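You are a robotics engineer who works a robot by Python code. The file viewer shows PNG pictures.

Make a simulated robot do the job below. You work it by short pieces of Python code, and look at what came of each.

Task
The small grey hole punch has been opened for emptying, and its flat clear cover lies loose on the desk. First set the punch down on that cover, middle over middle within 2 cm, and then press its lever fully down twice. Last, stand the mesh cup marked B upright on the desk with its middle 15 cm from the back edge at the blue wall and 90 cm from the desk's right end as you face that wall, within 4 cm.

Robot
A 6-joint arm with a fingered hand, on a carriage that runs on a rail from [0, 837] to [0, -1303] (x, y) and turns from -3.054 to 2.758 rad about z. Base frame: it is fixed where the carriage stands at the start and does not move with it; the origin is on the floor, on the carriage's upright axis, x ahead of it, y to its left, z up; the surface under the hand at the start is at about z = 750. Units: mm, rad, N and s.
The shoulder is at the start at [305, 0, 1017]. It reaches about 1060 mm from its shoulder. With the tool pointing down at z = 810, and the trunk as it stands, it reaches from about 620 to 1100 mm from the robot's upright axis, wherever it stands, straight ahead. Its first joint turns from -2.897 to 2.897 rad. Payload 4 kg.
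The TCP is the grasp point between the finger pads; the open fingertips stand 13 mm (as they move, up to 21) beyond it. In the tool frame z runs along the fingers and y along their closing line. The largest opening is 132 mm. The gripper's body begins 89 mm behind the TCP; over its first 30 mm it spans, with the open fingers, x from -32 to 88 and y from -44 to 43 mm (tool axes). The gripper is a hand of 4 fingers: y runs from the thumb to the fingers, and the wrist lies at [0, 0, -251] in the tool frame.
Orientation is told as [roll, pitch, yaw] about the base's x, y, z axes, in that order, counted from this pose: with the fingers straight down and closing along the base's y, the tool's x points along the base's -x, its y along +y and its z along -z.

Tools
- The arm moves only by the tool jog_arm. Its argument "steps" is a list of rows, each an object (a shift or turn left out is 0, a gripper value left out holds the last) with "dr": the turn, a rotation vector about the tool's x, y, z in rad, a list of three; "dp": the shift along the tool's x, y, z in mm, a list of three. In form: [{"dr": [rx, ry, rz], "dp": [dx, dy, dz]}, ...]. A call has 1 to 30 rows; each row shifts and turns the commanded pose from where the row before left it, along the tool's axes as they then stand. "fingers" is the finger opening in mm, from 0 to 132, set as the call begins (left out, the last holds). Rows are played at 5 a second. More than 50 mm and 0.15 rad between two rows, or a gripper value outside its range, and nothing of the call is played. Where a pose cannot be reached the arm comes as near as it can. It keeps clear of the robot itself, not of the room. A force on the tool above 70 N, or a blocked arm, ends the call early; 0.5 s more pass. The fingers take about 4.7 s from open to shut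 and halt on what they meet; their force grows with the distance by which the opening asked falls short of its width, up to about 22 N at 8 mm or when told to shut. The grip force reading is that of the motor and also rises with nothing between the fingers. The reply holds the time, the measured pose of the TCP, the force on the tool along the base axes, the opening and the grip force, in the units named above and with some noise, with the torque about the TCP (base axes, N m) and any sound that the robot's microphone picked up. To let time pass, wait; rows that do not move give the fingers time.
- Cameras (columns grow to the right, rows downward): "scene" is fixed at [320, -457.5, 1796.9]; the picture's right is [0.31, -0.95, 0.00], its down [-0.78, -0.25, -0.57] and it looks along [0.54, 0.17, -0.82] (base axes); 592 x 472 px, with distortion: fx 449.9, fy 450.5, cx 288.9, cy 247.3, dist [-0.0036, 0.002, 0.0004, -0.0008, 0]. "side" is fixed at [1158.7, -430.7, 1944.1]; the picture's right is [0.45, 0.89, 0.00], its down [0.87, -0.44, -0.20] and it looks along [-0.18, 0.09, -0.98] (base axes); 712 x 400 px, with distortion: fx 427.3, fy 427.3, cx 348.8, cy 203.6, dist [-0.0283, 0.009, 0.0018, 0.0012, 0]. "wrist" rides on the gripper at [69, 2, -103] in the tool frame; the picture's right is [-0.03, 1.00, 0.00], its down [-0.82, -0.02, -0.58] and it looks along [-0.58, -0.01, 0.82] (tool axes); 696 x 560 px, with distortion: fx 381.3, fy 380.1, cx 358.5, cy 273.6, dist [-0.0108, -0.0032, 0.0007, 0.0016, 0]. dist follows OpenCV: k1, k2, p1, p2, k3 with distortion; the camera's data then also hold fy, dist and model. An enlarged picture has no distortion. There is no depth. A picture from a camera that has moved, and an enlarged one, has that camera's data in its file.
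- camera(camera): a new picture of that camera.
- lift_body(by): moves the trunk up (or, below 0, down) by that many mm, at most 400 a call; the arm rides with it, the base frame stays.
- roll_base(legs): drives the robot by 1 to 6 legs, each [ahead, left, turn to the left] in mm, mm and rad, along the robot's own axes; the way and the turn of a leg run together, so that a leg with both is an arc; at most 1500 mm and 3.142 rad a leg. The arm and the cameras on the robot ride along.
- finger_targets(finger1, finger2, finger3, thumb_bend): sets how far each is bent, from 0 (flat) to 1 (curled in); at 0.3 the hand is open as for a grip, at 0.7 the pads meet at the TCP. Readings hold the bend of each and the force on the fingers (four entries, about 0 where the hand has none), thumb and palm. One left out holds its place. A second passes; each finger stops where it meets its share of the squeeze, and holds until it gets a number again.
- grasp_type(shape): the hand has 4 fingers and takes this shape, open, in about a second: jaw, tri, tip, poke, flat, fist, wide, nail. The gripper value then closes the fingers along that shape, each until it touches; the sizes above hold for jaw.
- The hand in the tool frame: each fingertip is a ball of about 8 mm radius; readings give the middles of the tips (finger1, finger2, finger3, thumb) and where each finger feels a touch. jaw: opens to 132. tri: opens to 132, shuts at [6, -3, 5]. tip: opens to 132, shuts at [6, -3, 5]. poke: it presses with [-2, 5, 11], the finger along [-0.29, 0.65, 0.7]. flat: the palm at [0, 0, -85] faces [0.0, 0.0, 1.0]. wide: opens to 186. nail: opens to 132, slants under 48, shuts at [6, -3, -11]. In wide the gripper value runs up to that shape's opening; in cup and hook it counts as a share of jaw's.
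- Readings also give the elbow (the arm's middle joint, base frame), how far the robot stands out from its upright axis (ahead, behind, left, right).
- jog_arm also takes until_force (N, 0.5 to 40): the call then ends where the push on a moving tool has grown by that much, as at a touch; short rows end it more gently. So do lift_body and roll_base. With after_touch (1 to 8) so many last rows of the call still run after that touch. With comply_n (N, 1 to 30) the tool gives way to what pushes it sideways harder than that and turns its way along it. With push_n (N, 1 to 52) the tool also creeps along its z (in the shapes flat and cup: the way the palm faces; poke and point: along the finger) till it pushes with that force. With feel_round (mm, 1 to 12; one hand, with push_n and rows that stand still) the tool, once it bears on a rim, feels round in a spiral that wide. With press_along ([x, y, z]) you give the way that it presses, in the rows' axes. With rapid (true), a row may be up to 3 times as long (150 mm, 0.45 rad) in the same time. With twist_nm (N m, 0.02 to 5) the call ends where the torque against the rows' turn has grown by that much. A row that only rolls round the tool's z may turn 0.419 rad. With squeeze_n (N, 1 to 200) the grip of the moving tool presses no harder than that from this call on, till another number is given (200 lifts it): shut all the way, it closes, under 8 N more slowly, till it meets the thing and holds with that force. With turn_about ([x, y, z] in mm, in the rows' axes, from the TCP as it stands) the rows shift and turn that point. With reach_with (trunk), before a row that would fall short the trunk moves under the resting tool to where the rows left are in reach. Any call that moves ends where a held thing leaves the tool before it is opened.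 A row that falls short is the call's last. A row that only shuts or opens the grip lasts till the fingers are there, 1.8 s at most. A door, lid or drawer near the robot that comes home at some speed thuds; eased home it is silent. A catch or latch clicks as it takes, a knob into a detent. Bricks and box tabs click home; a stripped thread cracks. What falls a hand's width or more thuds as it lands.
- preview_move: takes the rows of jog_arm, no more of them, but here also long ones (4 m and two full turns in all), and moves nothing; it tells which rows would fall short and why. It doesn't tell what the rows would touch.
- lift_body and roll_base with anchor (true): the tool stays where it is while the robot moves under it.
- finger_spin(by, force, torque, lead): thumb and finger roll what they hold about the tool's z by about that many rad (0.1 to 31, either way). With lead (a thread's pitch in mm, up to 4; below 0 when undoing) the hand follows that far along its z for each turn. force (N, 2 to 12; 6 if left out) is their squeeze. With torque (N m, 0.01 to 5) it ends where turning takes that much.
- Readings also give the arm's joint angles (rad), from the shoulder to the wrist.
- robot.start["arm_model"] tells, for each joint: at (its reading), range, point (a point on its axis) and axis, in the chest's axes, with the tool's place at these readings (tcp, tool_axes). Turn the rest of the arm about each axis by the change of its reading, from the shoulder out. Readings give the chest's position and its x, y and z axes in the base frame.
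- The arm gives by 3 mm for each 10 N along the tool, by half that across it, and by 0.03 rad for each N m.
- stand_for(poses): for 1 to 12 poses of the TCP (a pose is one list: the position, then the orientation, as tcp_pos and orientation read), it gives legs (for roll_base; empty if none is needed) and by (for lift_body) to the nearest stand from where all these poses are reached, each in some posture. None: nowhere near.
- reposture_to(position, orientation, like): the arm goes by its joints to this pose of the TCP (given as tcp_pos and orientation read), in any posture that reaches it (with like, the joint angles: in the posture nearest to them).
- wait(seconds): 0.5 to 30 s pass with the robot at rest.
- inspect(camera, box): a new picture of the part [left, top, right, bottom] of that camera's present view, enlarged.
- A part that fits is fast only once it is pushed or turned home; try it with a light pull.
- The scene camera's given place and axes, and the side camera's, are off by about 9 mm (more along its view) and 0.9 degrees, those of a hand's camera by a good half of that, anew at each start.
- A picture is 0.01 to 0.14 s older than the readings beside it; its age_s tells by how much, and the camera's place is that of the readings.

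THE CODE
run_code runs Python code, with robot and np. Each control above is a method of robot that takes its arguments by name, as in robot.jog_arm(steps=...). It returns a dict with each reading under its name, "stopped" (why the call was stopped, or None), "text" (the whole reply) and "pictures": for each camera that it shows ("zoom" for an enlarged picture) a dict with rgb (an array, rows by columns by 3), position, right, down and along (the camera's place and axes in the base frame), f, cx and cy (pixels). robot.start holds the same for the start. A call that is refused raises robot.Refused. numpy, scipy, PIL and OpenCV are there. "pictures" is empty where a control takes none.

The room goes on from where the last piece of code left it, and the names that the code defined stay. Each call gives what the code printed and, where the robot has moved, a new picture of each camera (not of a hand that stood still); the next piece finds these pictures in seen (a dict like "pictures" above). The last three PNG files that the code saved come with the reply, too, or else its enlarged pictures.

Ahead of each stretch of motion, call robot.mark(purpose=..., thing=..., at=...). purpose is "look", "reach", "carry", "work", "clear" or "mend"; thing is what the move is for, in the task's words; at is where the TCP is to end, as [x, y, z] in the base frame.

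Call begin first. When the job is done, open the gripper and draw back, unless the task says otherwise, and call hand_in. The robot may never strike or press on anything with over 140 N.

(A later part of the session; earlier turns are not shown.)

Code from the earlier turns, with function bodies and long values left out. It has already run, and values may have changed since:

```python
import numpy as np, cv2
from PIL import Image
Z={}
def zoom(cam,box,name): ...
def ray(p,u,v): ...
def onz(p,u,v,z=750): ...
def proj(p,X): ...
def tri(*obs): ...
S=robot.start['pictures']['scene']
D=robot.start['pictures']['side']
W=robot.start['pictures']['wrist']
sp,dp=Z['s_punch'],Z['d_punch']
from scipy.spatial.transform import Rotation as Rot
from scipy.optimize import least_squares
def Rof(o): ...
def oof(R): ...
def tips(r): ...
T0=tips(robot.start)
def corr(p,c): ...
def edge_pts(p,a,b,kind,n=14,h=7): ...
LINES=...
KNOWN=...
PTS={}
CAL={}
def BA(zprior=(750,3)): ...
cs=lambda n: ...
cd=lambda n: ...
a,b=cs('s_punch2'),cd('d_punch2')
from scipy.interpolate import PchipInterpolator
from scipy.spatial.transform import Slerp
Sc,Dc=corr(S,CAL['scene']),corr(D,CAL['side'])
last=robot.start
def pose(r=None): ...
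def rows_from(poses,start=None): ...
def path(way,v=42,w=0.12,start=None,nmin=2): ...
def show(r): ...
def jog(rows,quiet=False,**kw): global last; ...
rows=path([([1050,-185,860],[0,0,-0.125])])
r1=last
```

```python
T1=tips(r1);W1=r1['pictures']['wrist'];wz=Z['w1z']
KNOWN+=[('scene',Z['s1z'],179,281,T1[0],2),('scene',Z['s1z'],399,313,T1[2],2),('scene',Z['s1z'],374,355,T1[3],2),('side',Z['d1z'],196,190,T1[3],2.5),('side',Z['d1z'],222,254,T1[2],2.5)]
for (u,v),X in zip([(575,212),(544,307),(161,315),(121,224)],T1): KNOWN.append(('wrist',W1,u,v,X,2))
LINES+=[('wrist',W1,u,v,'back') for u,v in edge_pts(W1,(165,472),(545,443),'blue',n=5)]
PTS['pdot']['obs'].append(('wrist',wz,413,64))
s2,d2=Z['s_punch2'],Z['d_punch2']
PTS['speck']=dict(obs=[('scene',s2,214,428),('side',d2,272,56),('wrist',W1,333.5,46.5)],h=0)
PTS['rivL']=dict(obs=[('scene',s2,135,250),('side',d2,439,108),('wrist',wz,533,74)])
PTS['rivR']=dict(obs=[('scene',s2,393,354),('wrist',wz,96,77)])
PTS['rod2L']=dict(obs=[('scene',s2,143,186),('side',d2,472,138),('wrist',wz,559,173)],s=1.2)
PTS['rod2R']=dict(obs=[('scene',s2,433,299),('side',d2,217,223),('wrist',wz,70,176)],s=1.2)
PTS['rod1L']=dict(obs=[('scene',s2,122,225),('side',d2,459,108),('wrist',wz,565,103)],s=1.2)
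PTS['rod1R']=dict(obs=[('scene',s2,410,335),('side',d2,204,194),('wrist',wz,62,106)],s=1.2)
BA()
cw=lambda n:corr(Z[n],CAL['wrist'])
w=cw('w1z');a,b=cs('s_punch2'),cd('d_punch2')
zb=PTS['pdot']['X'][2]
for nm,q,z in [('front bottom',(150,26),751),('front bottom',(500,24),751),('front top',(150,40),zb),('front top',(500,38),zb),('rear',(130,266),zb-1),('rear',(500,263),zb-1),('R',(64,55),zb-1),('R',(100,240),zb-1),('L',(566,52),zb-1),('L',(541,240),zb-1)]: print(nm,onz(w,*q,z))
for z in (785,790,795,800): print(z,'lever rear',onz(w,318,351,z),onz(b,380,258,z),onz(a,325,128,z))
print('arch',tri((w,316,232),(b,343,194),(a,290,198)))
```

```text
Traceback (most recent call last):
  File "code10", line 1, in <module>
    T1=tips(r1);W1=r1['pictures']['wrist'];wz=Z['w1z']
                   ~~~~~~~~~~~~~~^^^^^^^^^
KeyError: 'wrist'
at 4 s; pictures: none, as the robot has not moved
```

```python
T1=tips(r1);W1=seen['wrist'];wz=Z['w1z']
print(W1['position'])
KNOWN+=[('scene',Z['s1z'],179,281,T1[0],2),('scene',Z['s1z'],399,313,T1[2],2),('scene',Z['s1z'],374,355,T1[3],2),('side',Z['d1z'],196,190,T1[3],2.5),('side',Z['d1z'],222,254,T1[2],2.5)]
for (u,v),X in zip([(575,212),(544,307),(161,315),(121,224)],T1): KNOWN.append(('wrist',W1,u,v,X,2))
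LINES+=[('wrist',W1,u,v,'back') for u,v in edge_pts(W1,(165,472),(545,443),'blue',n=5)]
PTS['pdot']['obs'].append(('wrist',wz,413,64))
s2,d2=Z['s_punch2'],Z['d_punch2']
PTS['speck']=dict(obs=[('scene',s2,214,428),('side',d2,272,56),('wrist',W1,333.5,46.5)],h=0)
PTS['rivL']=dict(obs=[('scene',s2,135,250),('side',d2,439,108),('wrist',wz,533,74)])
PTS['rivR']=dict(obs=[('scene',s2,393,354),('wrist',wz,96,77)])
PTS['rod2L']=dict(obs=[('scene',s2,143,186),('side',d2,472,138),('wrist',wz,559,173)],s=1.2)
PTS['rod2R']=dict(obs=[('scene',s2,433,299),('side',d2,217,223),('wrist',wz,70,176)],s=1.2)
PTS['rod1L']=dict(obs=[('scene',s2,122,225),('side',d2,459,108),('wrist',wz,565,103)],s=1.2)
PTS['rod1R']=dict(obs=[('scene',s2,410,335),('side',d2,204,194),('wrist',wz,62,106)],s=1.2)
BA()
cw=lambda n:corr(Z[n],CAL['wrist'])
w=cw('w1z');a,b=cs('s_punch2'),cd('d_punch2')
zb=PTS['pdot']['X'][2]
for nm,q,z in [('front bottom',(150,26),751),('front bottom',(500,24),751),('front top',(150,40),zb),('front top',(500,38),zb),('rear',(130,266),zb-1),('rear',(500,263),zb-1),('R',(64,55),zb-1),('R',(100,240),zb-1),('L',(566,52),zb-1),('L',(541,240),zb-1)]: print(nm,onz(w,*q,z))
for z in (785,790,795,800): print(z,'lever rear',onz(w,318,351,z),onz(b,380,258,z),onz(a,325,128,z))
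print('arch',tri((w,316,232),(b,343,194),(a,290,198)))
```

```text
[ 986.4 -175.2  930.9]
scene [-0.89  2.75 -0.17] [-0.58  0.45 -0.5 ]
side [-2.35  2.24 -6.17] [-0.64 -0.12  0.06]
wrist [ 3.42 -5.51  2.44] [-0.61  0.02 -0.01]
cost 13.40668930755001 desk [ 751.91  713.8  1299.18] -0.9591105156550148 [1.36 0.86 1.65]
dot0 [ 919.32 -258.52  753.72] [0.98 0.88 1.57]
dot1 [ 919.52 -346.78  753.59] [1.02 0.95 1.57]
dot2 [ 881.66 -346.94  753.62] [1.02 0.95 1.57]
dot3 [ 881.41 -258.38  753.63] [0.96 0.89 1.57]
pdot [1037.58 -164.7   759.39] [1.01 0.8  2.01]
leg [745.29 637.49   0.  ] [3.65 3.9  1.  ]
speck [ 996.25 -182.68  751.17] [0.88 0.76 1.53]
rivL [1042.04 -141.22  762.76] [1.04 0.86 2.05]
rivR [1029.49 -227.57  763.67] [1.25 0.87 2.14]
rod2L [1058.08 -138.64  774.23] [1.34 1.08 2.55]
rod2R [1044.08 -234.42  776.1 ] [1.17 0.95 2.08]
rod1L [1046.04 -136.16  768.61] [1.29 1.1  2.64]
rod1R [1031.94 -232.29  772.26] [1.14 0.95 2.12]
front bottom [1024.58 -217.62  751.  ]
front bottom [1034.65 -145.8   751.  ]
front top [1025.25 -216.16  759.39]
front top [1034.93 -147.12  759.39]
rear [1075.83 -235.93  758.39]
rear [1087.81 -148.79  758.39]
R [1025.87 -234.47  758.39]
R [1068.01 -240.76  758.39]
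L [1039.95 -133.85  758.39]
L [1082.95 -139.1   758.39]
785 lever rear [1087.67 -191.94  785.  ] [1081.52 -190.43  785.  ] [1088.08 -186.4   785.  ]
790 lever rear [1083.98 -191.21  790.  ] [1081.86 -191.48  790.  ] [1084.26 -187.74  790.  ]
795 lever rear [1080.29 -190.48  795.  ] [1082.2  -192.53  795.  ] [1080.45 -189.08  795.  ]
800 lever rear [1076.6  -189.75  800.  ] [1082.54 -193.57  800.  ] [1076.64 -190.42  800.  ]
arch (array([1056.57, -188.36,  788.49]), [1.2848119408650418, 3.425155251883531, 2.2264863683528486])
at 4 s; pictures: none, as the robot has not moved
```

```python
robot.mark(purpose='reach',thing='small grey hole punch',at=[1055.7,-187.2,764.5])
jog(path([([1055.7,-187.2,772],[0,0,-0.138])],v=20),fingers=114)
zoom('wrist',[60,100,640,520],'w2z');zoom('scene',[235,175,315,250],'s2z');None
```

```text
stopped None
time_s 5.4
tcp_pos [1057.4, -188.0, 773.2]
orientation [-0.002, -0.008, -0.138]
force [0.9, -0.4, 0.6]
ft_torque [0.04, -0.01, 0.04]
gripper_width 112.6
grip_force 0.1
finger forces [0.1, 0.1, 0.0, 0.0, 0.0, 0.1]
fingertips [[17.7, 65.8, 5.5], [-18.6, 64.9, 6.2], [-18.6, -64.9, 5.8], [17.7, -65.0, 5.0]]
joint angles [0.244, 1.203, 0.0, 0.763, -0.002, 1.169, -1.676]
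robot x, y, heading [1.0, 2.7, 0.001]
* joints allow a turn about the tool's z of [4.538, -1.222]
w2z (562, 696, 3) {'position': array([ 987. , -176.6,  875.4]), 'right': array([ 0.16,  0.99, -0.  ]), 'down': array([ 0.8 , -0.13,  0.58]), 'along': array([ 0.57, -0.1 , -0.81]), 'f': 451.3, 'cx': 360.0, 'cy': 237.0, 'age_s': 0.05}
s2z (476, 592, 3) {'position': array([ 320. , -457.5, 1796.9]), 'right': array([ 0.31, -0.95,  0.  ]), 'down': array([-0.78, -0.25, -0.57]), 'along': array([ 0.54,  0.17, -0.82]), 'f': 2858.8, 'cx': 384.1, 'cy': 459.0, 'age_s': 0.115}
at 5 s; pictures: scene, wrist, side, w2z.png, s2z.png
```

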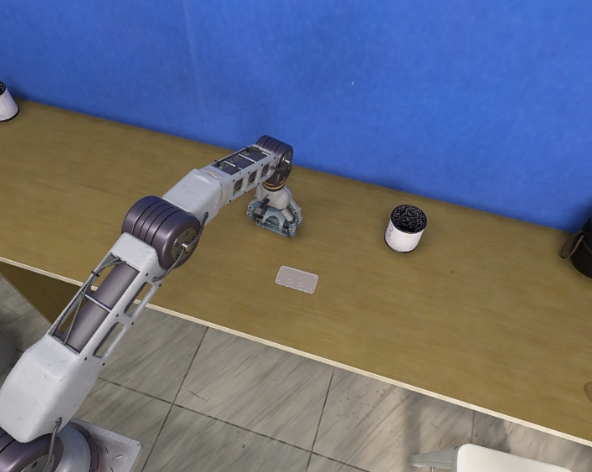

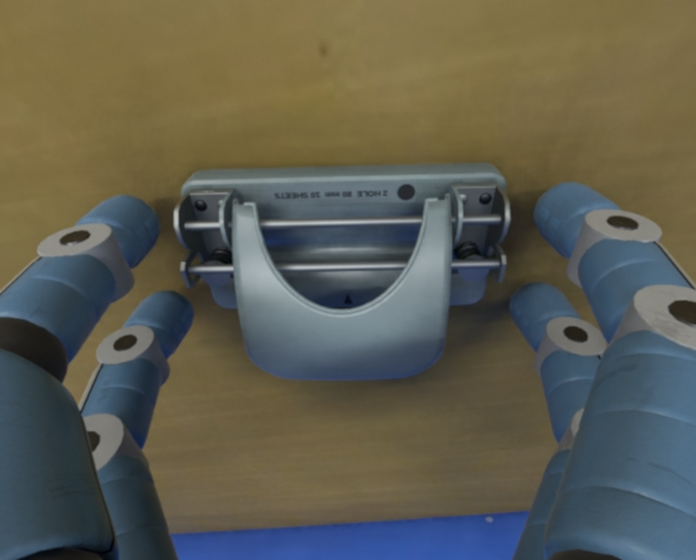

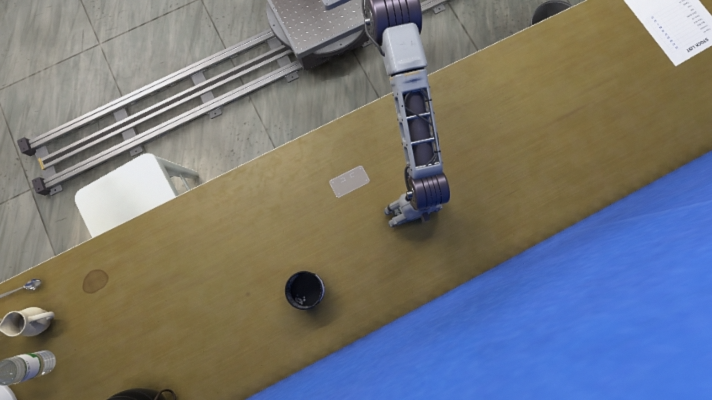

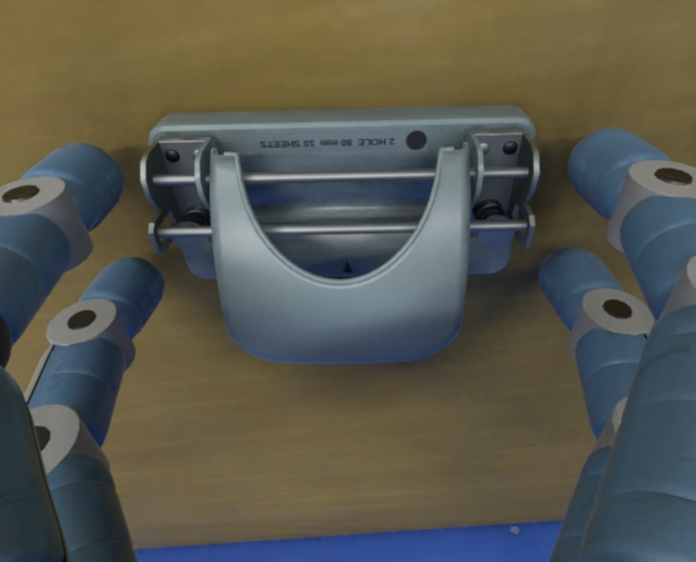

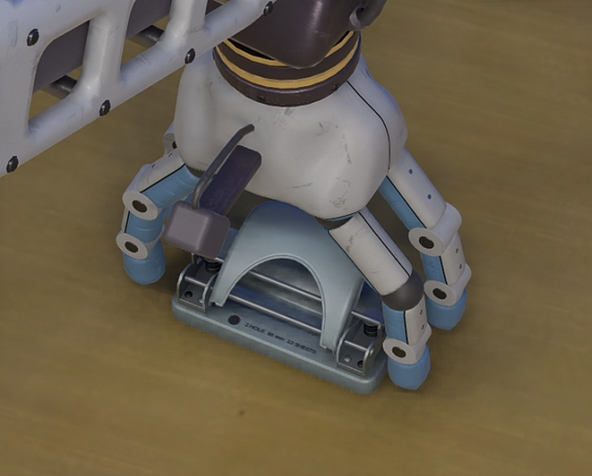

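```python
r2=last;T2=tips(r2);W2=seen['wrist'];w2=Z['w2z']
KNOWN+=[('scene',Z['s2z'],145,265,T2[0],2),('scene',Z['s2z'],445,310,T2[2],2),('scene',Z['s2z'],407,371,T2[3],2)]
PTS['pdot']['obs'].append(('wrist',w2,416,140));PTS['speck']['obs'].append(('wrist',W2,323.5,49.5))
PTS['rivL']['obs'].append(('wrist',w2,510.5,148));PTS['rivR']['obs'].append(('wrist',w2,173,155))
PTS['rod2L']['obs'].append(('wrist',w2,535,223));PTS['rod2R']['obs'].append(('wrist',w2,149,232))
PTS['rod1L']['obs'].append(('wrist',w2,540,171));PTS['rod1R']['obs'].append(('wrist',w2,141,180))
BA()
w=cw('w2z');zb=PTS['pdot']['X'][2]
ex=np.array([np.cos(-.138),np.sin(-.138),0]);ey=np.array([-ex[1],ex[0],0]);p=pose()[0]
for nm,q,z in [('front bottom',(200,112),zb-7),('front bottom',(490,106),zb-7),('rear',(210,279),zb-1),('rear',(480,274),zb-1),('R',(150,138),zb-1),('R',(186,262),zb-1),('L',(534,130),zb-1),('L',(510,256),zb-1)]:
    X=onz(w,*q,z)-p;print(nm,X@ex,X@ey)
```

```text
scene [-1.45  2.37 -0.16] [-0.6   0.49 -0.5 ]
side [-2.58  2.76 -5.69] [-0.61 -0.13  0.06]
wrist [ 4.23 -5.02  2.43] [-0.57 -0.18  0.01]
cost 27.441786451180487 desk [ 752.18  713.69 1298.66] -0.9431071937782741 [1.28 0.84 1.59]
dot0 [ 919.07 -258.88  753.99] [0.95 0.83 1.49]
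dot1 [ 919.26 -347.1   753.86] [1.   0.88 1.49]
dot2 [ 881.42 -347.25  753.9 ] [0.99 0.88 1.5 ]
dot3 [ 881.17 -258.73  753.91] [0.94 0.84 1.49]
pdot [1037.29 -165.19  759.34] [0.98 0.7  1.85]
leg [745.43 635.67   0.01] [3.6  3.86 1.  ]
speck [ 995.8  -183.13  751.49] [0.81 0.68 1.43]
rivL [1041.88 -141.59  762.49] [1.01 0.78 1.86]
rivR [1028.9  -227.98  764.23] [1.05 0.8  1.76]
rod2L [1057.91 -138.81  774.25] [1.31 0.97 2.21]
rod2R [1043.34 -235.09  777.07] [1.07 0.87 1.71]
rod1L [1045.89 -136.41  768.71] [1.26 1.   2.37]
rod1R [1031.09 -232.95  773.17] [1.03 0.87 1.76]
front bottom -30.24345947362168 -39.112249858757195
front bottom -29.918162164936387 38.89941098845536
rear 24.319106694262533 -47.01822845371136
rear 24.184140594408746 41.98164408504021
R -25.70787076959695 -51.83797882524616
R 16.898083414557163 -53.12775758694309
L -25.403826465080662 49.64840171754699
L 16.847855539951475 50.503793050508
at 5 s; pictures: none, as the robot has not moved
```

```python
rows=[{'dp':[1.4,-.6,2.5],'dr':[0,.004,0]}]*2+[{'dp':[0,0,1.0]}]*7+[{'dp':[0,0,-1.0]}]
jog(rows,until_force=2.5,after_touch=1);print(last['text'][:400])
```

```text
stopped stopped in row 10: the force on the tool changed by as much as was asked; the commanded pose now lies on the row's line, as far along as the tool got
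time_s 7.8
tcp_pos [1053.7, -188.3, 764.4]
orientation [0.001, 0.002, -0.137]
force [-0.6, 0.3, -0.1]
ft_torque [-0.01, -0.01, 0.01]
gripper_width 112.6
grip_force 0.1
finger forces [0.1, 0.1, 0.3, 0.0, 0.0, 0.1]
fingertips [[17.7, 65.8, 5.5], [-18.6, 64.9, 6.2], [-18.6, -64.9, 5.8], [17.7, -65.0, 5.0]]
joint angles [0.246, 1.216, 0.0, 0.761, 0.0, 1.168, -1.679]
robot x, y, heading [1.0, 2.7, 0.001]
* joints allow a turn about the tool's z of [4.538, -1.222]
* stopped in row 10 the force on the tool changed by as much as was asked; the commanded pose now lies on the row's line, as far along as the tool got
time_s: 7.8
tcp_pos: [1053.7, -188.3, 764.4]
orientation: [0.001, 0.002, -0.137]
force: [-0.6, 0.3, -0.1]
ft_torque: [-0.01, -0.01, 0.01]
gripper_width: 112.6
grip_force: 0.1
shape: jaw
bend: [0.36, 0.35, 0.35, 0.37]
finger forces: [0.1, 0.1, 0.3, 0.0, 0.0, 0.1]
fingertips: [[17.7, 65.8, 5.5], [-18.6, 64.9, 6.2], [-18.6, -64.9, 5.8], [17.7, -65.0, 5.0]]
joint angles: [0.246, 1.216, 0.0, 0.761, 0.0
at 8 s; pictures: scene, wrist, side
```

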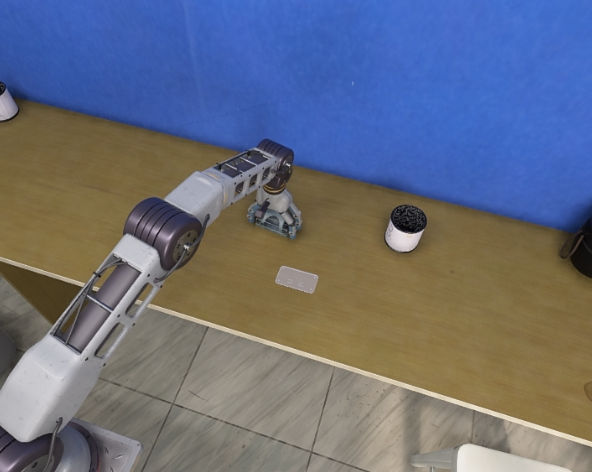

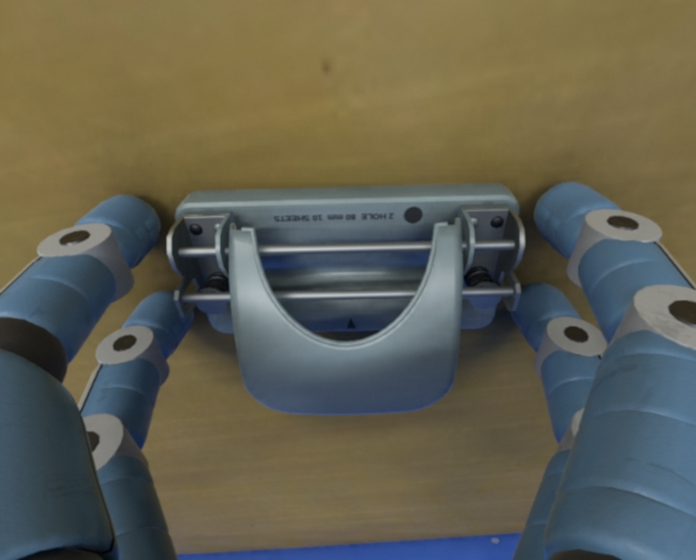

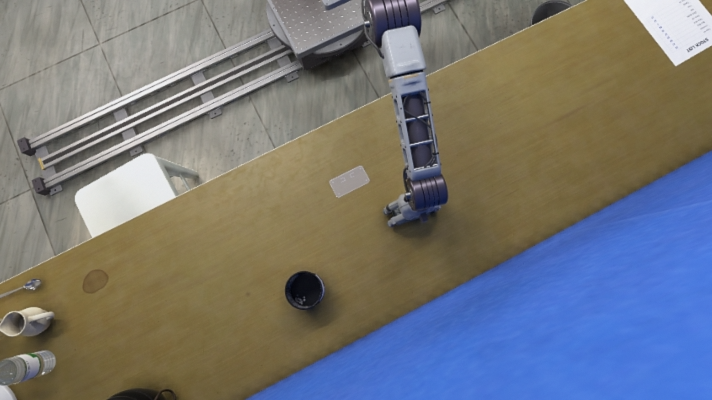

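```python
jog([{}]*2,fingers=90,squeeze_n=14)
zoom('wrist',[60,100,640,520],'w3z');zoom('scene',[235,175,315,250],'s3z');None
```

```text
stopped None
time_s 9.3
tcp_pos [1054.6, -187.3, 764.8]
orientation [0.001, 0.004, -0.137]
force [0.3, 1.1, 2.5]
ft_torque [0.02, 0.03, -0.03]
gripper_width 98.5
grip_force 14.2
finger forces [12.0, 12.1, 12.5, 0.0, 9.8, 0.1]
fingertips [[18.1, 56.0, 6.3], [-18.2, 55.5, 6.6], [-17.9, -56.8, 5.1], [17.9, -56.8, 6.4]]
joint angles [0.246, 1.216, 0.0, 0.759, 0.002, 1.171, -1.679]
robot x, y, heading [1.0, 2.7, 0.001]
* mean force [0.15, 0.36, 1.23]
* touch [[17.2, 51.6, 6.2], [-19.1, 52.7, 6.2], [-17.8, -52.0, 5.9], [17.7, -51.7, 6.2]]
* joints allow a turn about the tool's z of [4.538, -1.222]
w3z (562, 696, 3) {'position': array([ 987.2, -176.3,  866. ]), 'right': array([0.16, 0.99, 0.  ]), 'down': array([ 0.81, -0.14,  0.57]), 'along': array([ 0.57, -0.09, -0.82]), 'f': 451.3, 'cx': 360.0, 'cy': 237.0, 'age_s': 0.052}
s3z (476, 592, 3) {'position': array([ 320. , -457.5, 1796.9]), 'right': array([ 0.31, -0.95,  0.  ]), 'down': array([-0.78, -0.25, -0.57]), 'along': array([ 0.54,  0.17, -0.82]), 'f': 2858.8, 'cx': 384.1, 'cy': 459.0, 'age_s': 0.117}
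at 9 s; pictures: scene, wrist, side, w3z.png, s3z.png
```

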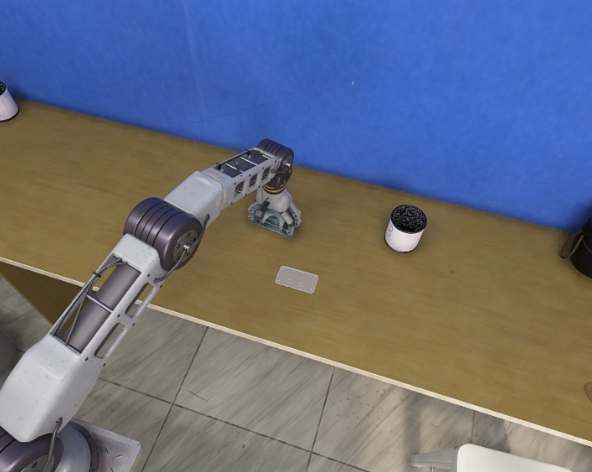

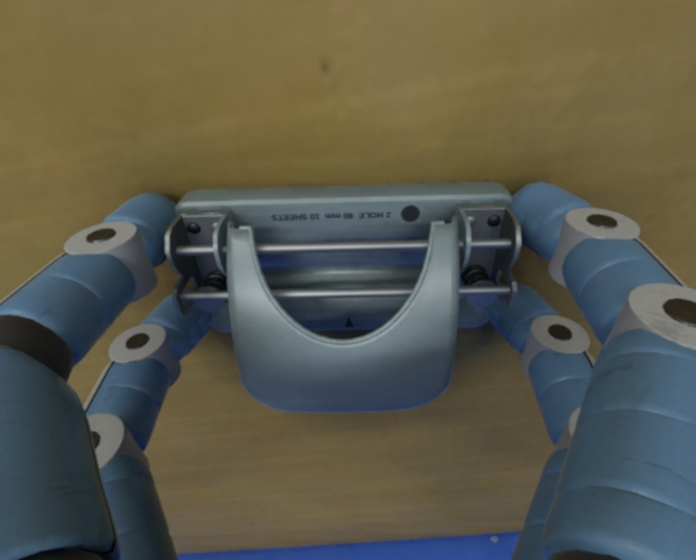

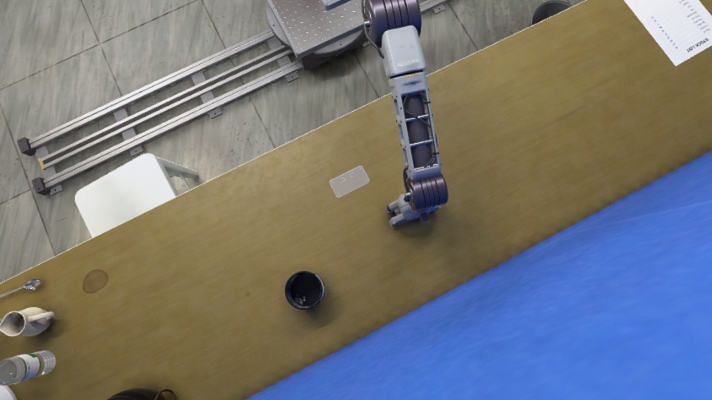

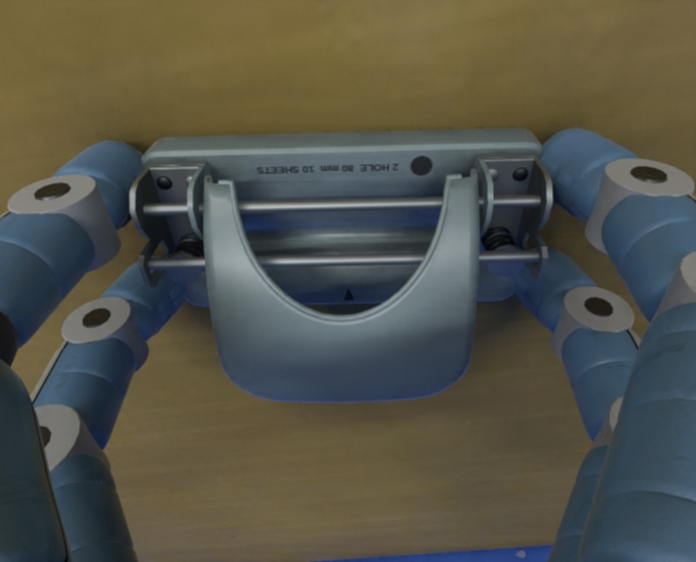

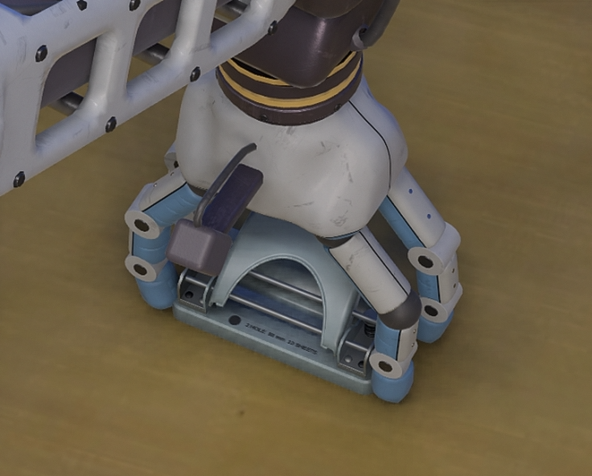

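```python
r3=last
robot.mark(purpose='carry',thing='small grey hole punch',at=[900.2,-303,767])
jog(path([([1052,-189,795],[0,0,-0.137]),([980,-243,820],[0,0,-0.07]),([903,-301,808],[0,0,0.0]),([900.2,-303,790],[0,0,0.002])],v=24))
zoom('wrist',[100,60,600,460],'w4z');zoom('scene',[255,225,335,300],'s4z');None
```

```text
stopped None
time_s 12.1
tcp_pos [897.9, -303.5, 788.1]
orientation [-0.001, -0.002, -0.003]
force [0.2, -0.1, -1.5]
ft_torque [0.02, 0.02, 0.0]
gripper_width 98.3
grip_force 13.9
finger forces [11.1, 11.1, 12.2, 0.0, 10.0, 0.1]
fingertips [[18.1, 56.0, 6.3], [-18.2, 55.5, 6.6], [-17.9, -56.8, 5.1], [17.9, -56.8, 6.4]]
joint angles [0.475, 0.883, 0.0, 1.4, 0.0, 0.855, -2.04]
robot x, y, heading [1.0, 2.7, 0.001]
* touch [[18.1, 51.0, 5.7], [-17.8, 50.7, 5.7], [-17.8, -52.4, 4.3], [18.2, -51.6, 5.8]]
* joints allow a turn about the tool's z of [5.061, -0.873]
w4z (562, 696, 3) {'position': array([ 828. , -300.8,  889.3]), 'right': array([ 0.03,  1.  , -0.  ]), 'down': array([ 0.81, -0.02,  0.58]), 'along': array([ 0.58, -0.02, -0.81]), 'f': 524.8, 'cx': 361.3, 'cy': 300.6, 'age_s': 0.042}
s4z (476, 592, 3) {'position': array([ 320. , -457.5, 1796.9]), 'right': array([ 0.31, -0.95,  0.  ]), 'down': array([-0.78, -0.25, -0.57]), 'along': array([ 0.54,  0.17, -0.82]), 'f': 2858.8, 'cx': 257.1, 'cy': 141.5, 'age_s': 0.107}
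at 12 s; pictures: scene, wrist, side, w4z.png, s4z.png
```

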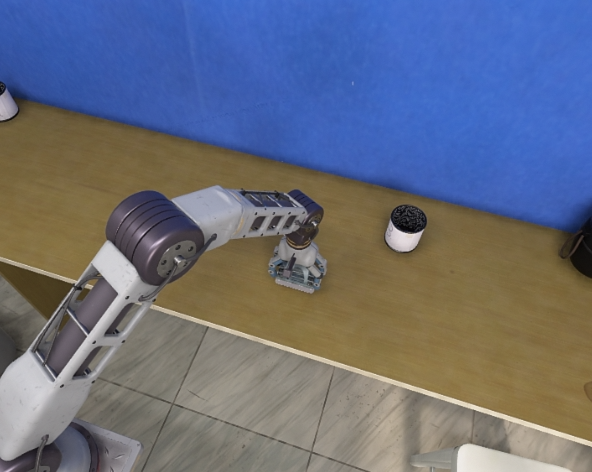

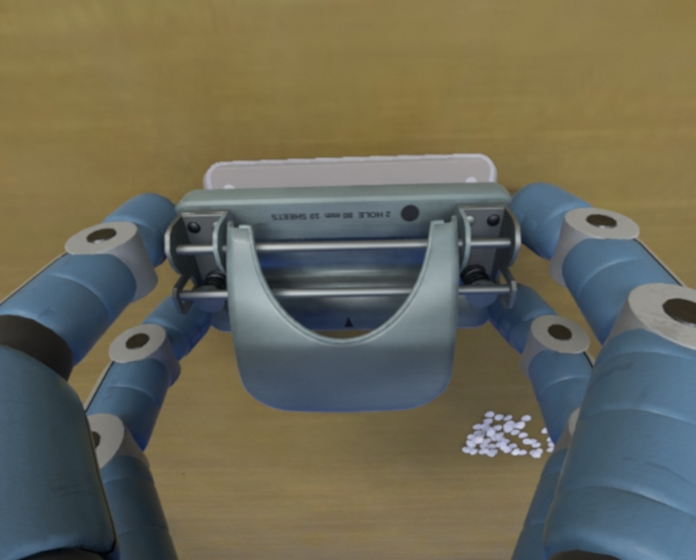

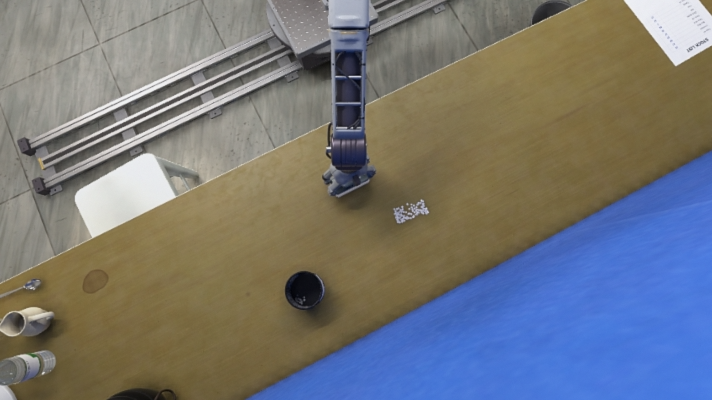

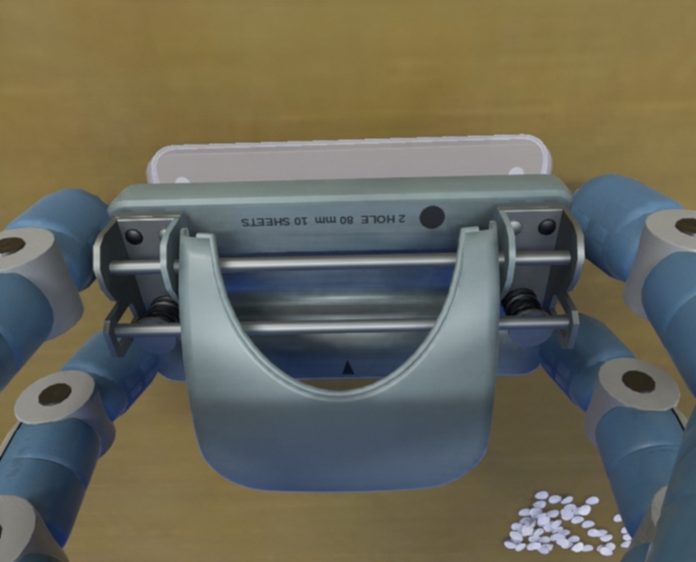

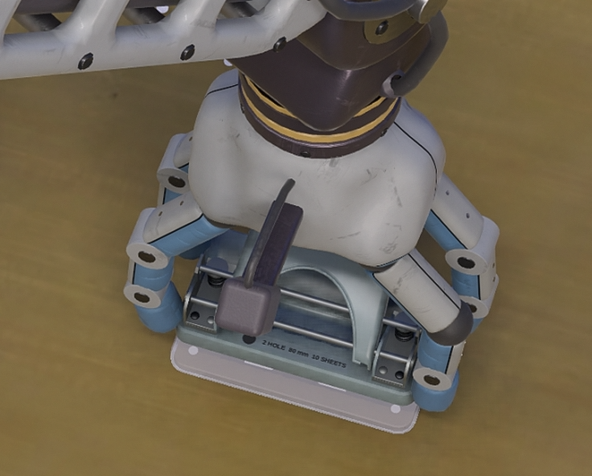

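```python
r4=last;w=cw('w4z');p=pose()[0];dz=p[2]-r3['tcp_pos'][2]
for nm,q,z in [('dotR',(182,183),752.5),('dotL',(517,173),752.5),('cov front',(180,145),752),('cov front',(520,134),752),('covR',(147,172),752),('covL',(551,162),752),
 ('p front',(150,184),751.5+dz),('p front',(540,174),751.5+dz),('pR',(108,212),757.5+dz),('pL',(573,200),757.5+dz),('prear',(175,380),757.5+dz),('prear',(515,374),757.5+dz),('pdot',(432,217),758.5+dz)]:
    print(nm,onz(w,*q,z))
print(tri((w,432,217),(cs('s4z'),249,338)),tri((w,182,183),(cs('s4z'),396,408)),tri((w,517,173),(cs('s4z'),193,350)))
zoom('side',[375,180,450,240],'d4z');None
```

```text
dotR [ 881.28 -346.74  752.5 ]
dotL [ 881.23 -257.57  752.5 ]
cov front [ 871.15 -345.01  752.  ]
cov front [ 871.03 -258.14  752.  ]
covR [ 878.12 -355.5   752.  ]
covL [ 878.68 -248.97  752.  ]
p front [ 871.86 -345.44  774.8 ]
p front [ 872.19 -259.08  774.8 ]
pR [ 875.48 -353.68  780.8 ]
pL [ 875.75 -253.08  780.8 ]
prear [ 926.54 -351.39  780.8 ]
prear [ 926.99 -258.29  780.8 ]
pdot [ 878.35 -283.19  781.8 ]
(array([ 883.44, -282.25,  772.59]), [0.4037702872169646, 0.4037702872170556]) (array([ 882.02, -347.12,  752.01]), [0.5024601977447855, 0.5024601977445097]) (array([ 877.81, -259.99,  760.39]), [0.1136276659114858, 0.11362766591132978])
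d4z (398, 712, 3) {'position': array([1158.7, -430.7, 1944.1]), 'right': array([0.45, 0.89, 0.  ]), 'down': array([ 0.87, -0.44, -0.2 ]), 'along': array([-0.18,  0.09, -0.98]), 'f': 2828.0, 'cx': -65.8, 'cy': 156.9, 'age_s': 0.096}
at 12 s; pictures: d4z.png
```

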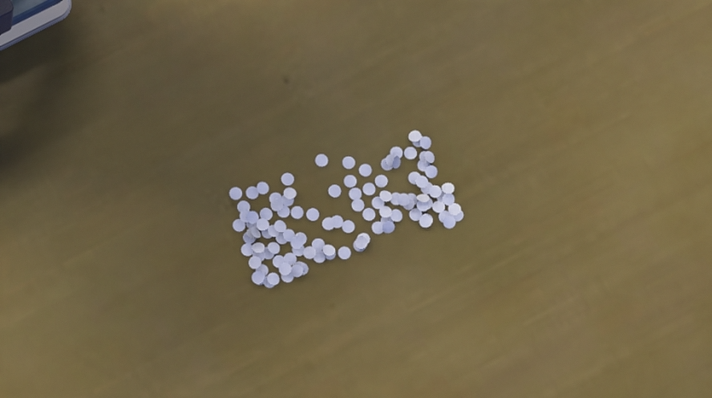

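```python
rows=[{'dp':[-.25,.3,4.5],'dr':[0,0,-.001]}]*4+[{'dp':[0,0,1.5]}]*6
jog(rows,until_force=4)
zoom('wrist',[100,60,600,460],'w5z');zoom('scene',[255,225,335,300],'s5z');None
```

```text
stopped stopped in row 8: the force on the tool changed by as much as was asked; the commanded pose now lies on the row's line, as far along as the tool got
time_s 14.2
tcp_pos [899.8, -302.1, 769.5]
orientation [-0.002, -0.004, 0.005]
force [-0.6, 0.5, -0.3]
ft_torque [0.0, 0.03, -0.02]
gripper_width 98.1
grip_force 14.0
finger forces [11.4, 11.0, 12.2, 0.0, 10.0, 0.0]
fingertips [[18.1, 56.0, 6.3], [-18.2, 55.5, 6.6], [-17.9, -56.8, 5.1], [17.9, -56.8, 6.4]]
joint angles [0.469, 0.915, 0.0, 1.391, 0.0, 0.831, -2.046]
robot x, y, heading [1.0, 2.7, 0.001]
* touch [[17.4, 51.4, 6.8], [-18.5, 50.6, 5.7], [-18.6, -51.7, 4.9], [17.8, -51.7, 6.0]]
* joints allow a turn about the tool's z of [5.061, -0.873]
* stopped in row 8 the force on the tool changed by as much as was asked; the commanded pose now lies on the row's line, as far along as the tool got
w5z (562, 696, 3) {'position': array([ 830. , -300.2,  871.8]), 'right': array([ 0.02,  1.  , -0.  ]), 'down': array([ 0.81, -0.02,  0.58]), 'along': array([ 0.58, -0.01, -0.81]), 'f': 524.8, 'cx': 361.3, 'cy': 300.6, 'age_s': 0.031}
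s5z (476, 592, 3) {'position': array([ 320. , -457.5, 1796.9]), 'right': array([ 0.31, -0.95,  0.  ]), 'down': array([-0.78, -0.25, -0.57]), 'along': array([ 0.54,  0.17, -0.82]), 'f': 2858.8, 'cx': 257.1, 'cy': 141.5, 'age_s': 0.096}
at 14 s; pictures: scene, wrist, side, w5z.png, s5z.png
```

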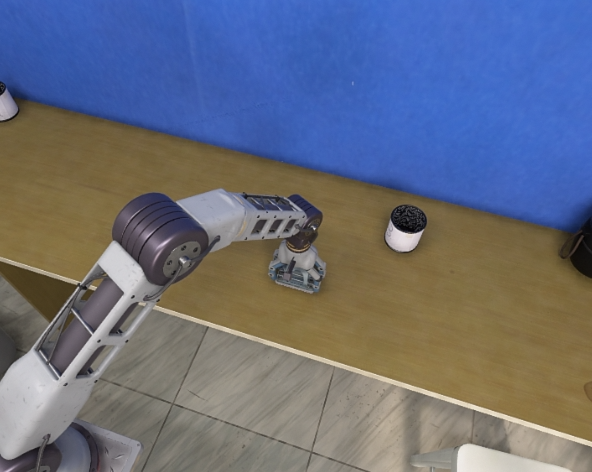

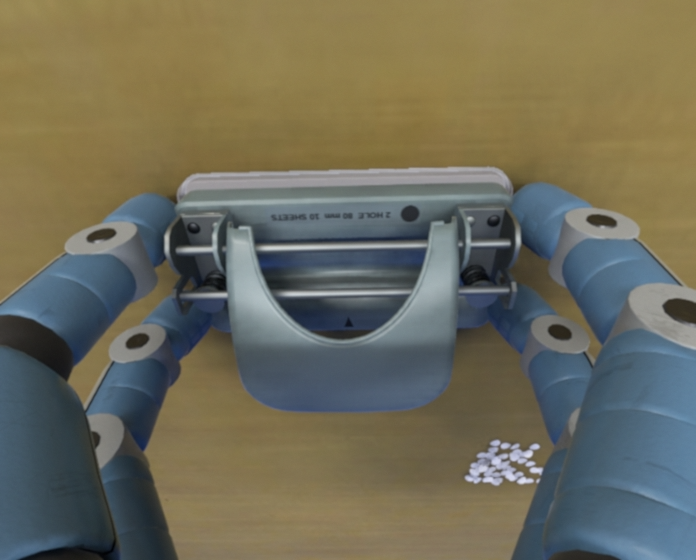

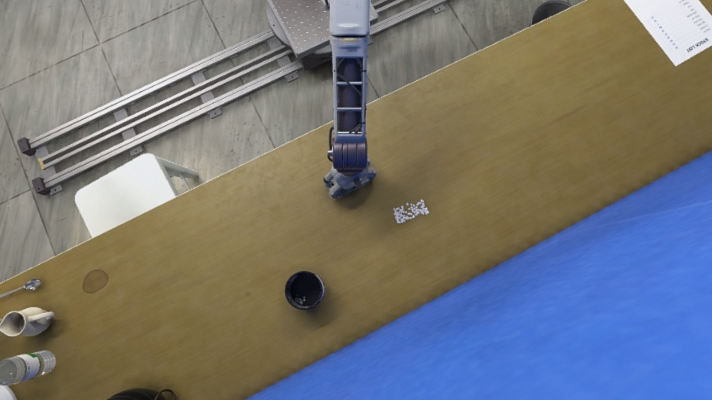

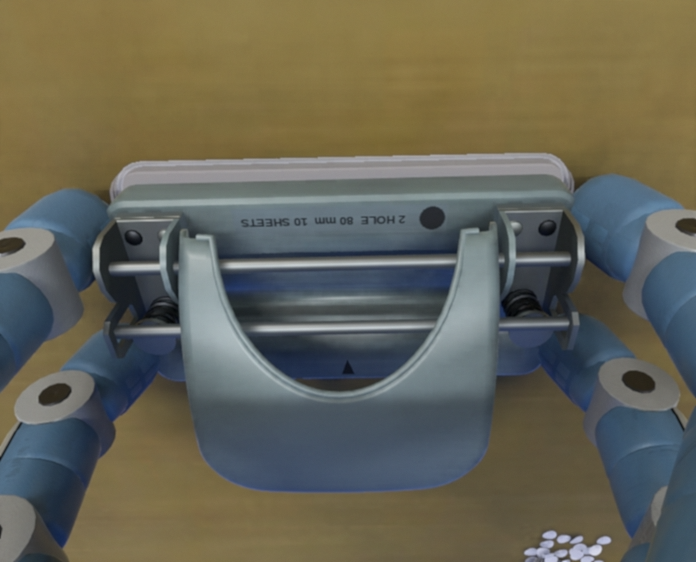

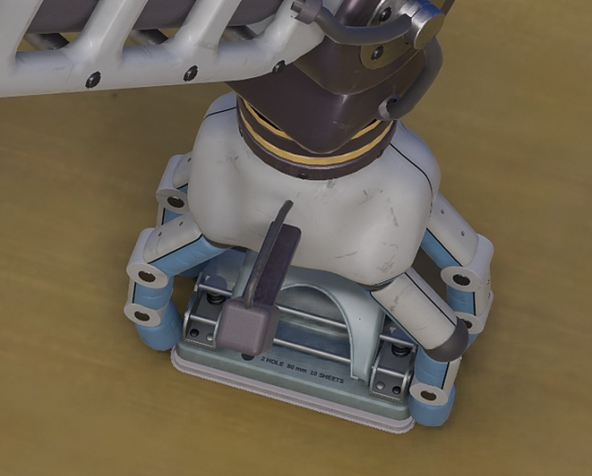

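```python
r5=last;w=cw('w5z');w4=cw('w4z');dz=pose()[0][2]-r3['tcp_pos'][2]
for z in (751,753,755,757):
    print(z,'front',onz(w,340,157,z),onz(w4,350,139.5,z),'R',onz(w4,147,172,z)[1],'L',onz(w4,551,162,z)[1],'side rear',onz(cd('d_punch'),240,177,z),'side front',onz(cd('d_punch'),200,101,z))
print('p front',onz(w,345,179,751.5+dz),'rear',onz(w,345,377,757.5+dz))
Image.fromarray(Z['s_punch']['rgb'][295:445,240:450]).resize((1050,750),Image.LANCZOS).save('a.png')
zoom('scene',[270,268,326,300],'s5y');zoom('side',[320,160,390,205],'d5y');None
```

```text
751 front [ 871.25 -302.32  751.  ] [ 871.43 -301.3   751.  ] R -355.94313562223863 L -248.61569384645426 side rear [ 928.23 -303.6   751.  ] side front [ 870.88 -303.72  751.  ]
753 front [ 870.49 -302.21  753.  ] [ 870.74 -301.23  753.  ] R -355.0519546367078 L -249.33354532475275 side rear [ 928.62 -303.82  753.  ] side front [ 871.37 -303.93  753.  ]
755 front [ 869.73 -302.1   755.  ] [ 870.06 -301.16  755.  ] R -354.16077365117695 L -250.05139680305123 side rear [ 929.01 -304.04  755.  ] side front [ 871.85 -304.15  755.  ]
757 front [ 868.98 -301.98  757.  ] [ 869.37 -301.08  757.  ] R -353.2695926656461 L -250.76924828134972 side rear [ 929.4  -304.26  757.  ] side front [ 872.34 -304.37  757.  ]
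p front [ 874.37 -301.15  756.2 ] rear [ 929.67 -303.27  762.2 ]
s5y (476, 592, 3) {'position': array([ 320. , -457.5, 1796.9]), 'right': array([ 0.31, -0.95,  0.  ]), 'down': array([-0.78, -0.25, -0.57]), 'along': array([ 0.54,  0.17, -0.82]), 'f': 4756.7, 'cx': 199.3, 'cy': -149.7, 'age_s': 0.096}
d5y (398, 712, 3) {'position': array([1158.7, -430.7, 1944.1]), 'right': array([0.45, 0.89, 0.  ]), 'down': array([ 0.87, -0.44, -0.2 ]), 'along': array([-0.18,  0.09, -0.98]), 'f': 3770.6, 'cx': 301.5, 'cy': 384.9, 'age_s': 0.085}
at 14 s; pictures: a.png, s5y.png, d5y.png
```

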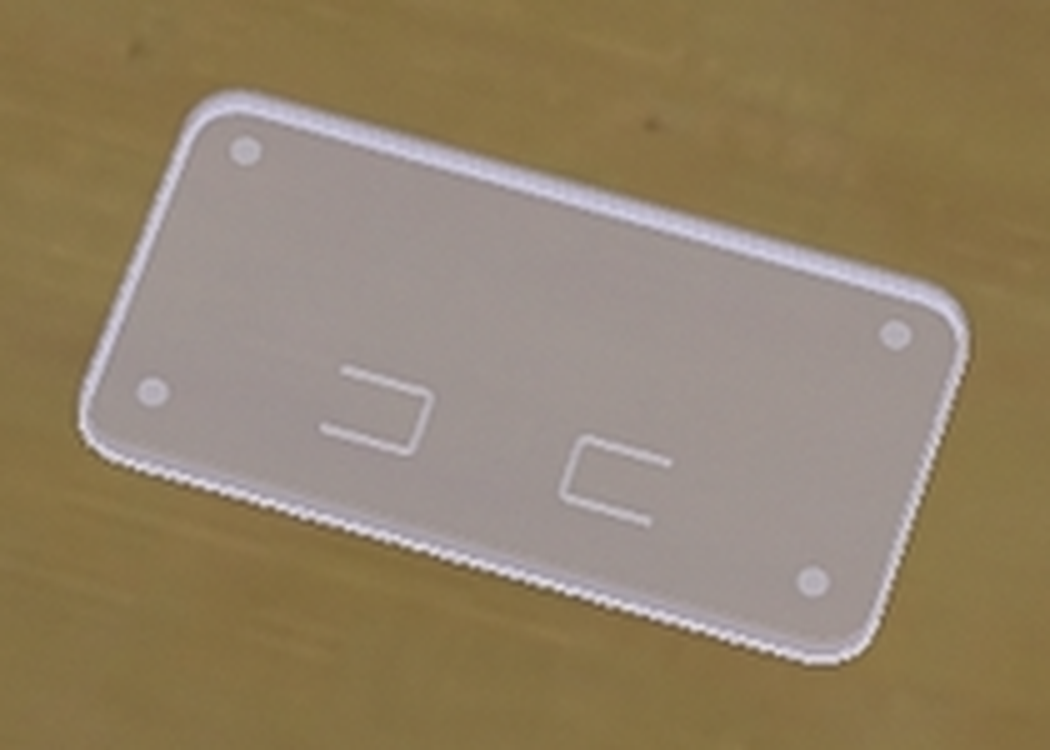

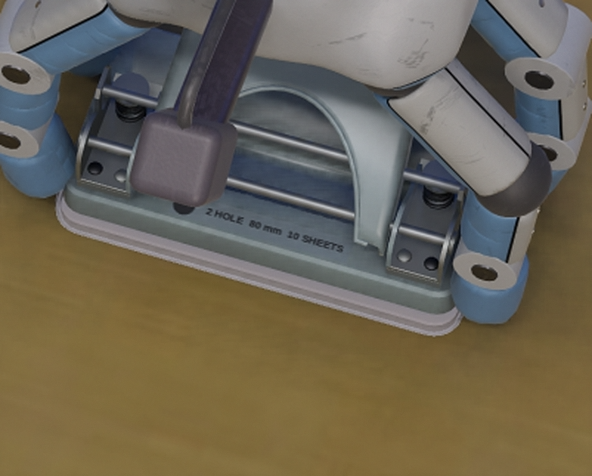

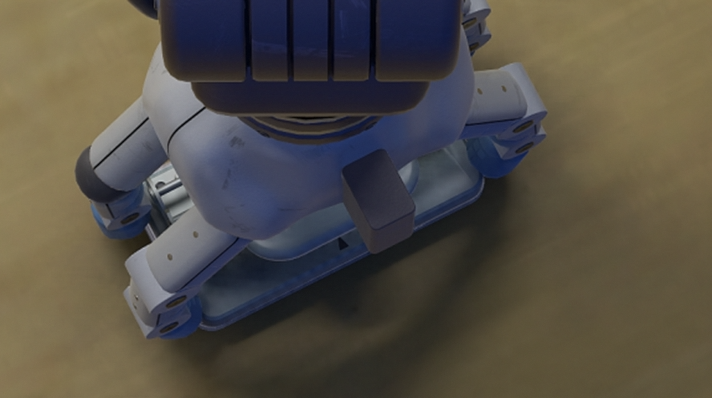

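```python
rows=[{'dp':[0.8,0,-0.7],'dr':[0,0,.002]},{'dp':[0.9,0,0],'dr':[0,0,.002]}]+[{'dp':[0,0,1.0]}]*7
jog(rows,until_force=5)
zoom('wrist',[100,60,600,460],'w6z');zoom('scene',[270,268,326,300],'s6y');zoom('side',[320,160,390,205],'d6y');None
```

```text
stopped stopped in row 6: the force on the tool changed by as much as was asked; the commanded pose now lies on the row's line, as far along as the tool got
time_s 15.9
tcp_pos [899.0, -302.2, 769.2]
orientation [-0.003, -0.002, -0.005]
force [0.3, 0.3, 1.2]
ft_torque [0.0, 0.03, 0.0]
gripper_width 98.1
grip_force 14.5
finger forces [11.3, 11.0, 12.4, 0.1, 10.0, 0.0]
fingertips [[18.1, 56.0, 6.3], [-18.2, 55.5, 6.6], [-17.9, -56.8, 5.1], [17.9, -56.8, 6.4]]
joint angles [0.471, 0.913, 0.0, 1.398, -0.002, 0.829, -2.037]
robot x, y, heading [1.0, 2.7, 0.001]
* touch [[18.1, 50.6, 5.8], [-17.7, 51.7, 5.3], [-18.4, -51.9, 4.6], [18.3, -52.0, 4.4]]
* joints allow a turn about the tool's z of [5.061, -0.873]
* stopped in row 6 the force on the tool changed by as much as was asked; the commanded pose now lies on the row's line, as far along as the tool got
w6z (562, 696, 3) {'position': array([ 829.2, -300.2,  871.2]), 'right': array([ 0.03,  1.  , -0.  ]), 'down': array([ 0.81, -0.02,  0.58]), 'along': array([ 0.58, -0.02, -0.81]), 'f': 524.8, 'cx': 361.3, 'cy': 300.6, 'age_s': 0.038}
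s6y (476, 592, 3) {'position': array([ 320. , -457.5, 1796.9]), 'right': array([ 0.31, -0.95,  0.  ]), 'down': array([-0.78, -0.25, -0.57]), 'along': array([ 0.54,  0.17, -0.82]), 'f': 4756.7, 'cx': 199.3, 'cy': -149.7, 'age_s': 0.103}
d6y (398, 712, 3) {'position': array([1158.7, -430.7, 1944.1]), 'right': array([0.45, 0.89, 0.  ]), 'down': array([ 0.87, -0.44, -0.2 ]), 'along': array([-0.18,  0.09, -0.98]), 'f': 3770.6, 'cx': 301.5, 'cy': 384.9, 'age_s': 0.093}
at 16 s; pictures: scene, wrist, side, w6z.png, s6y.png, d6y.png
```

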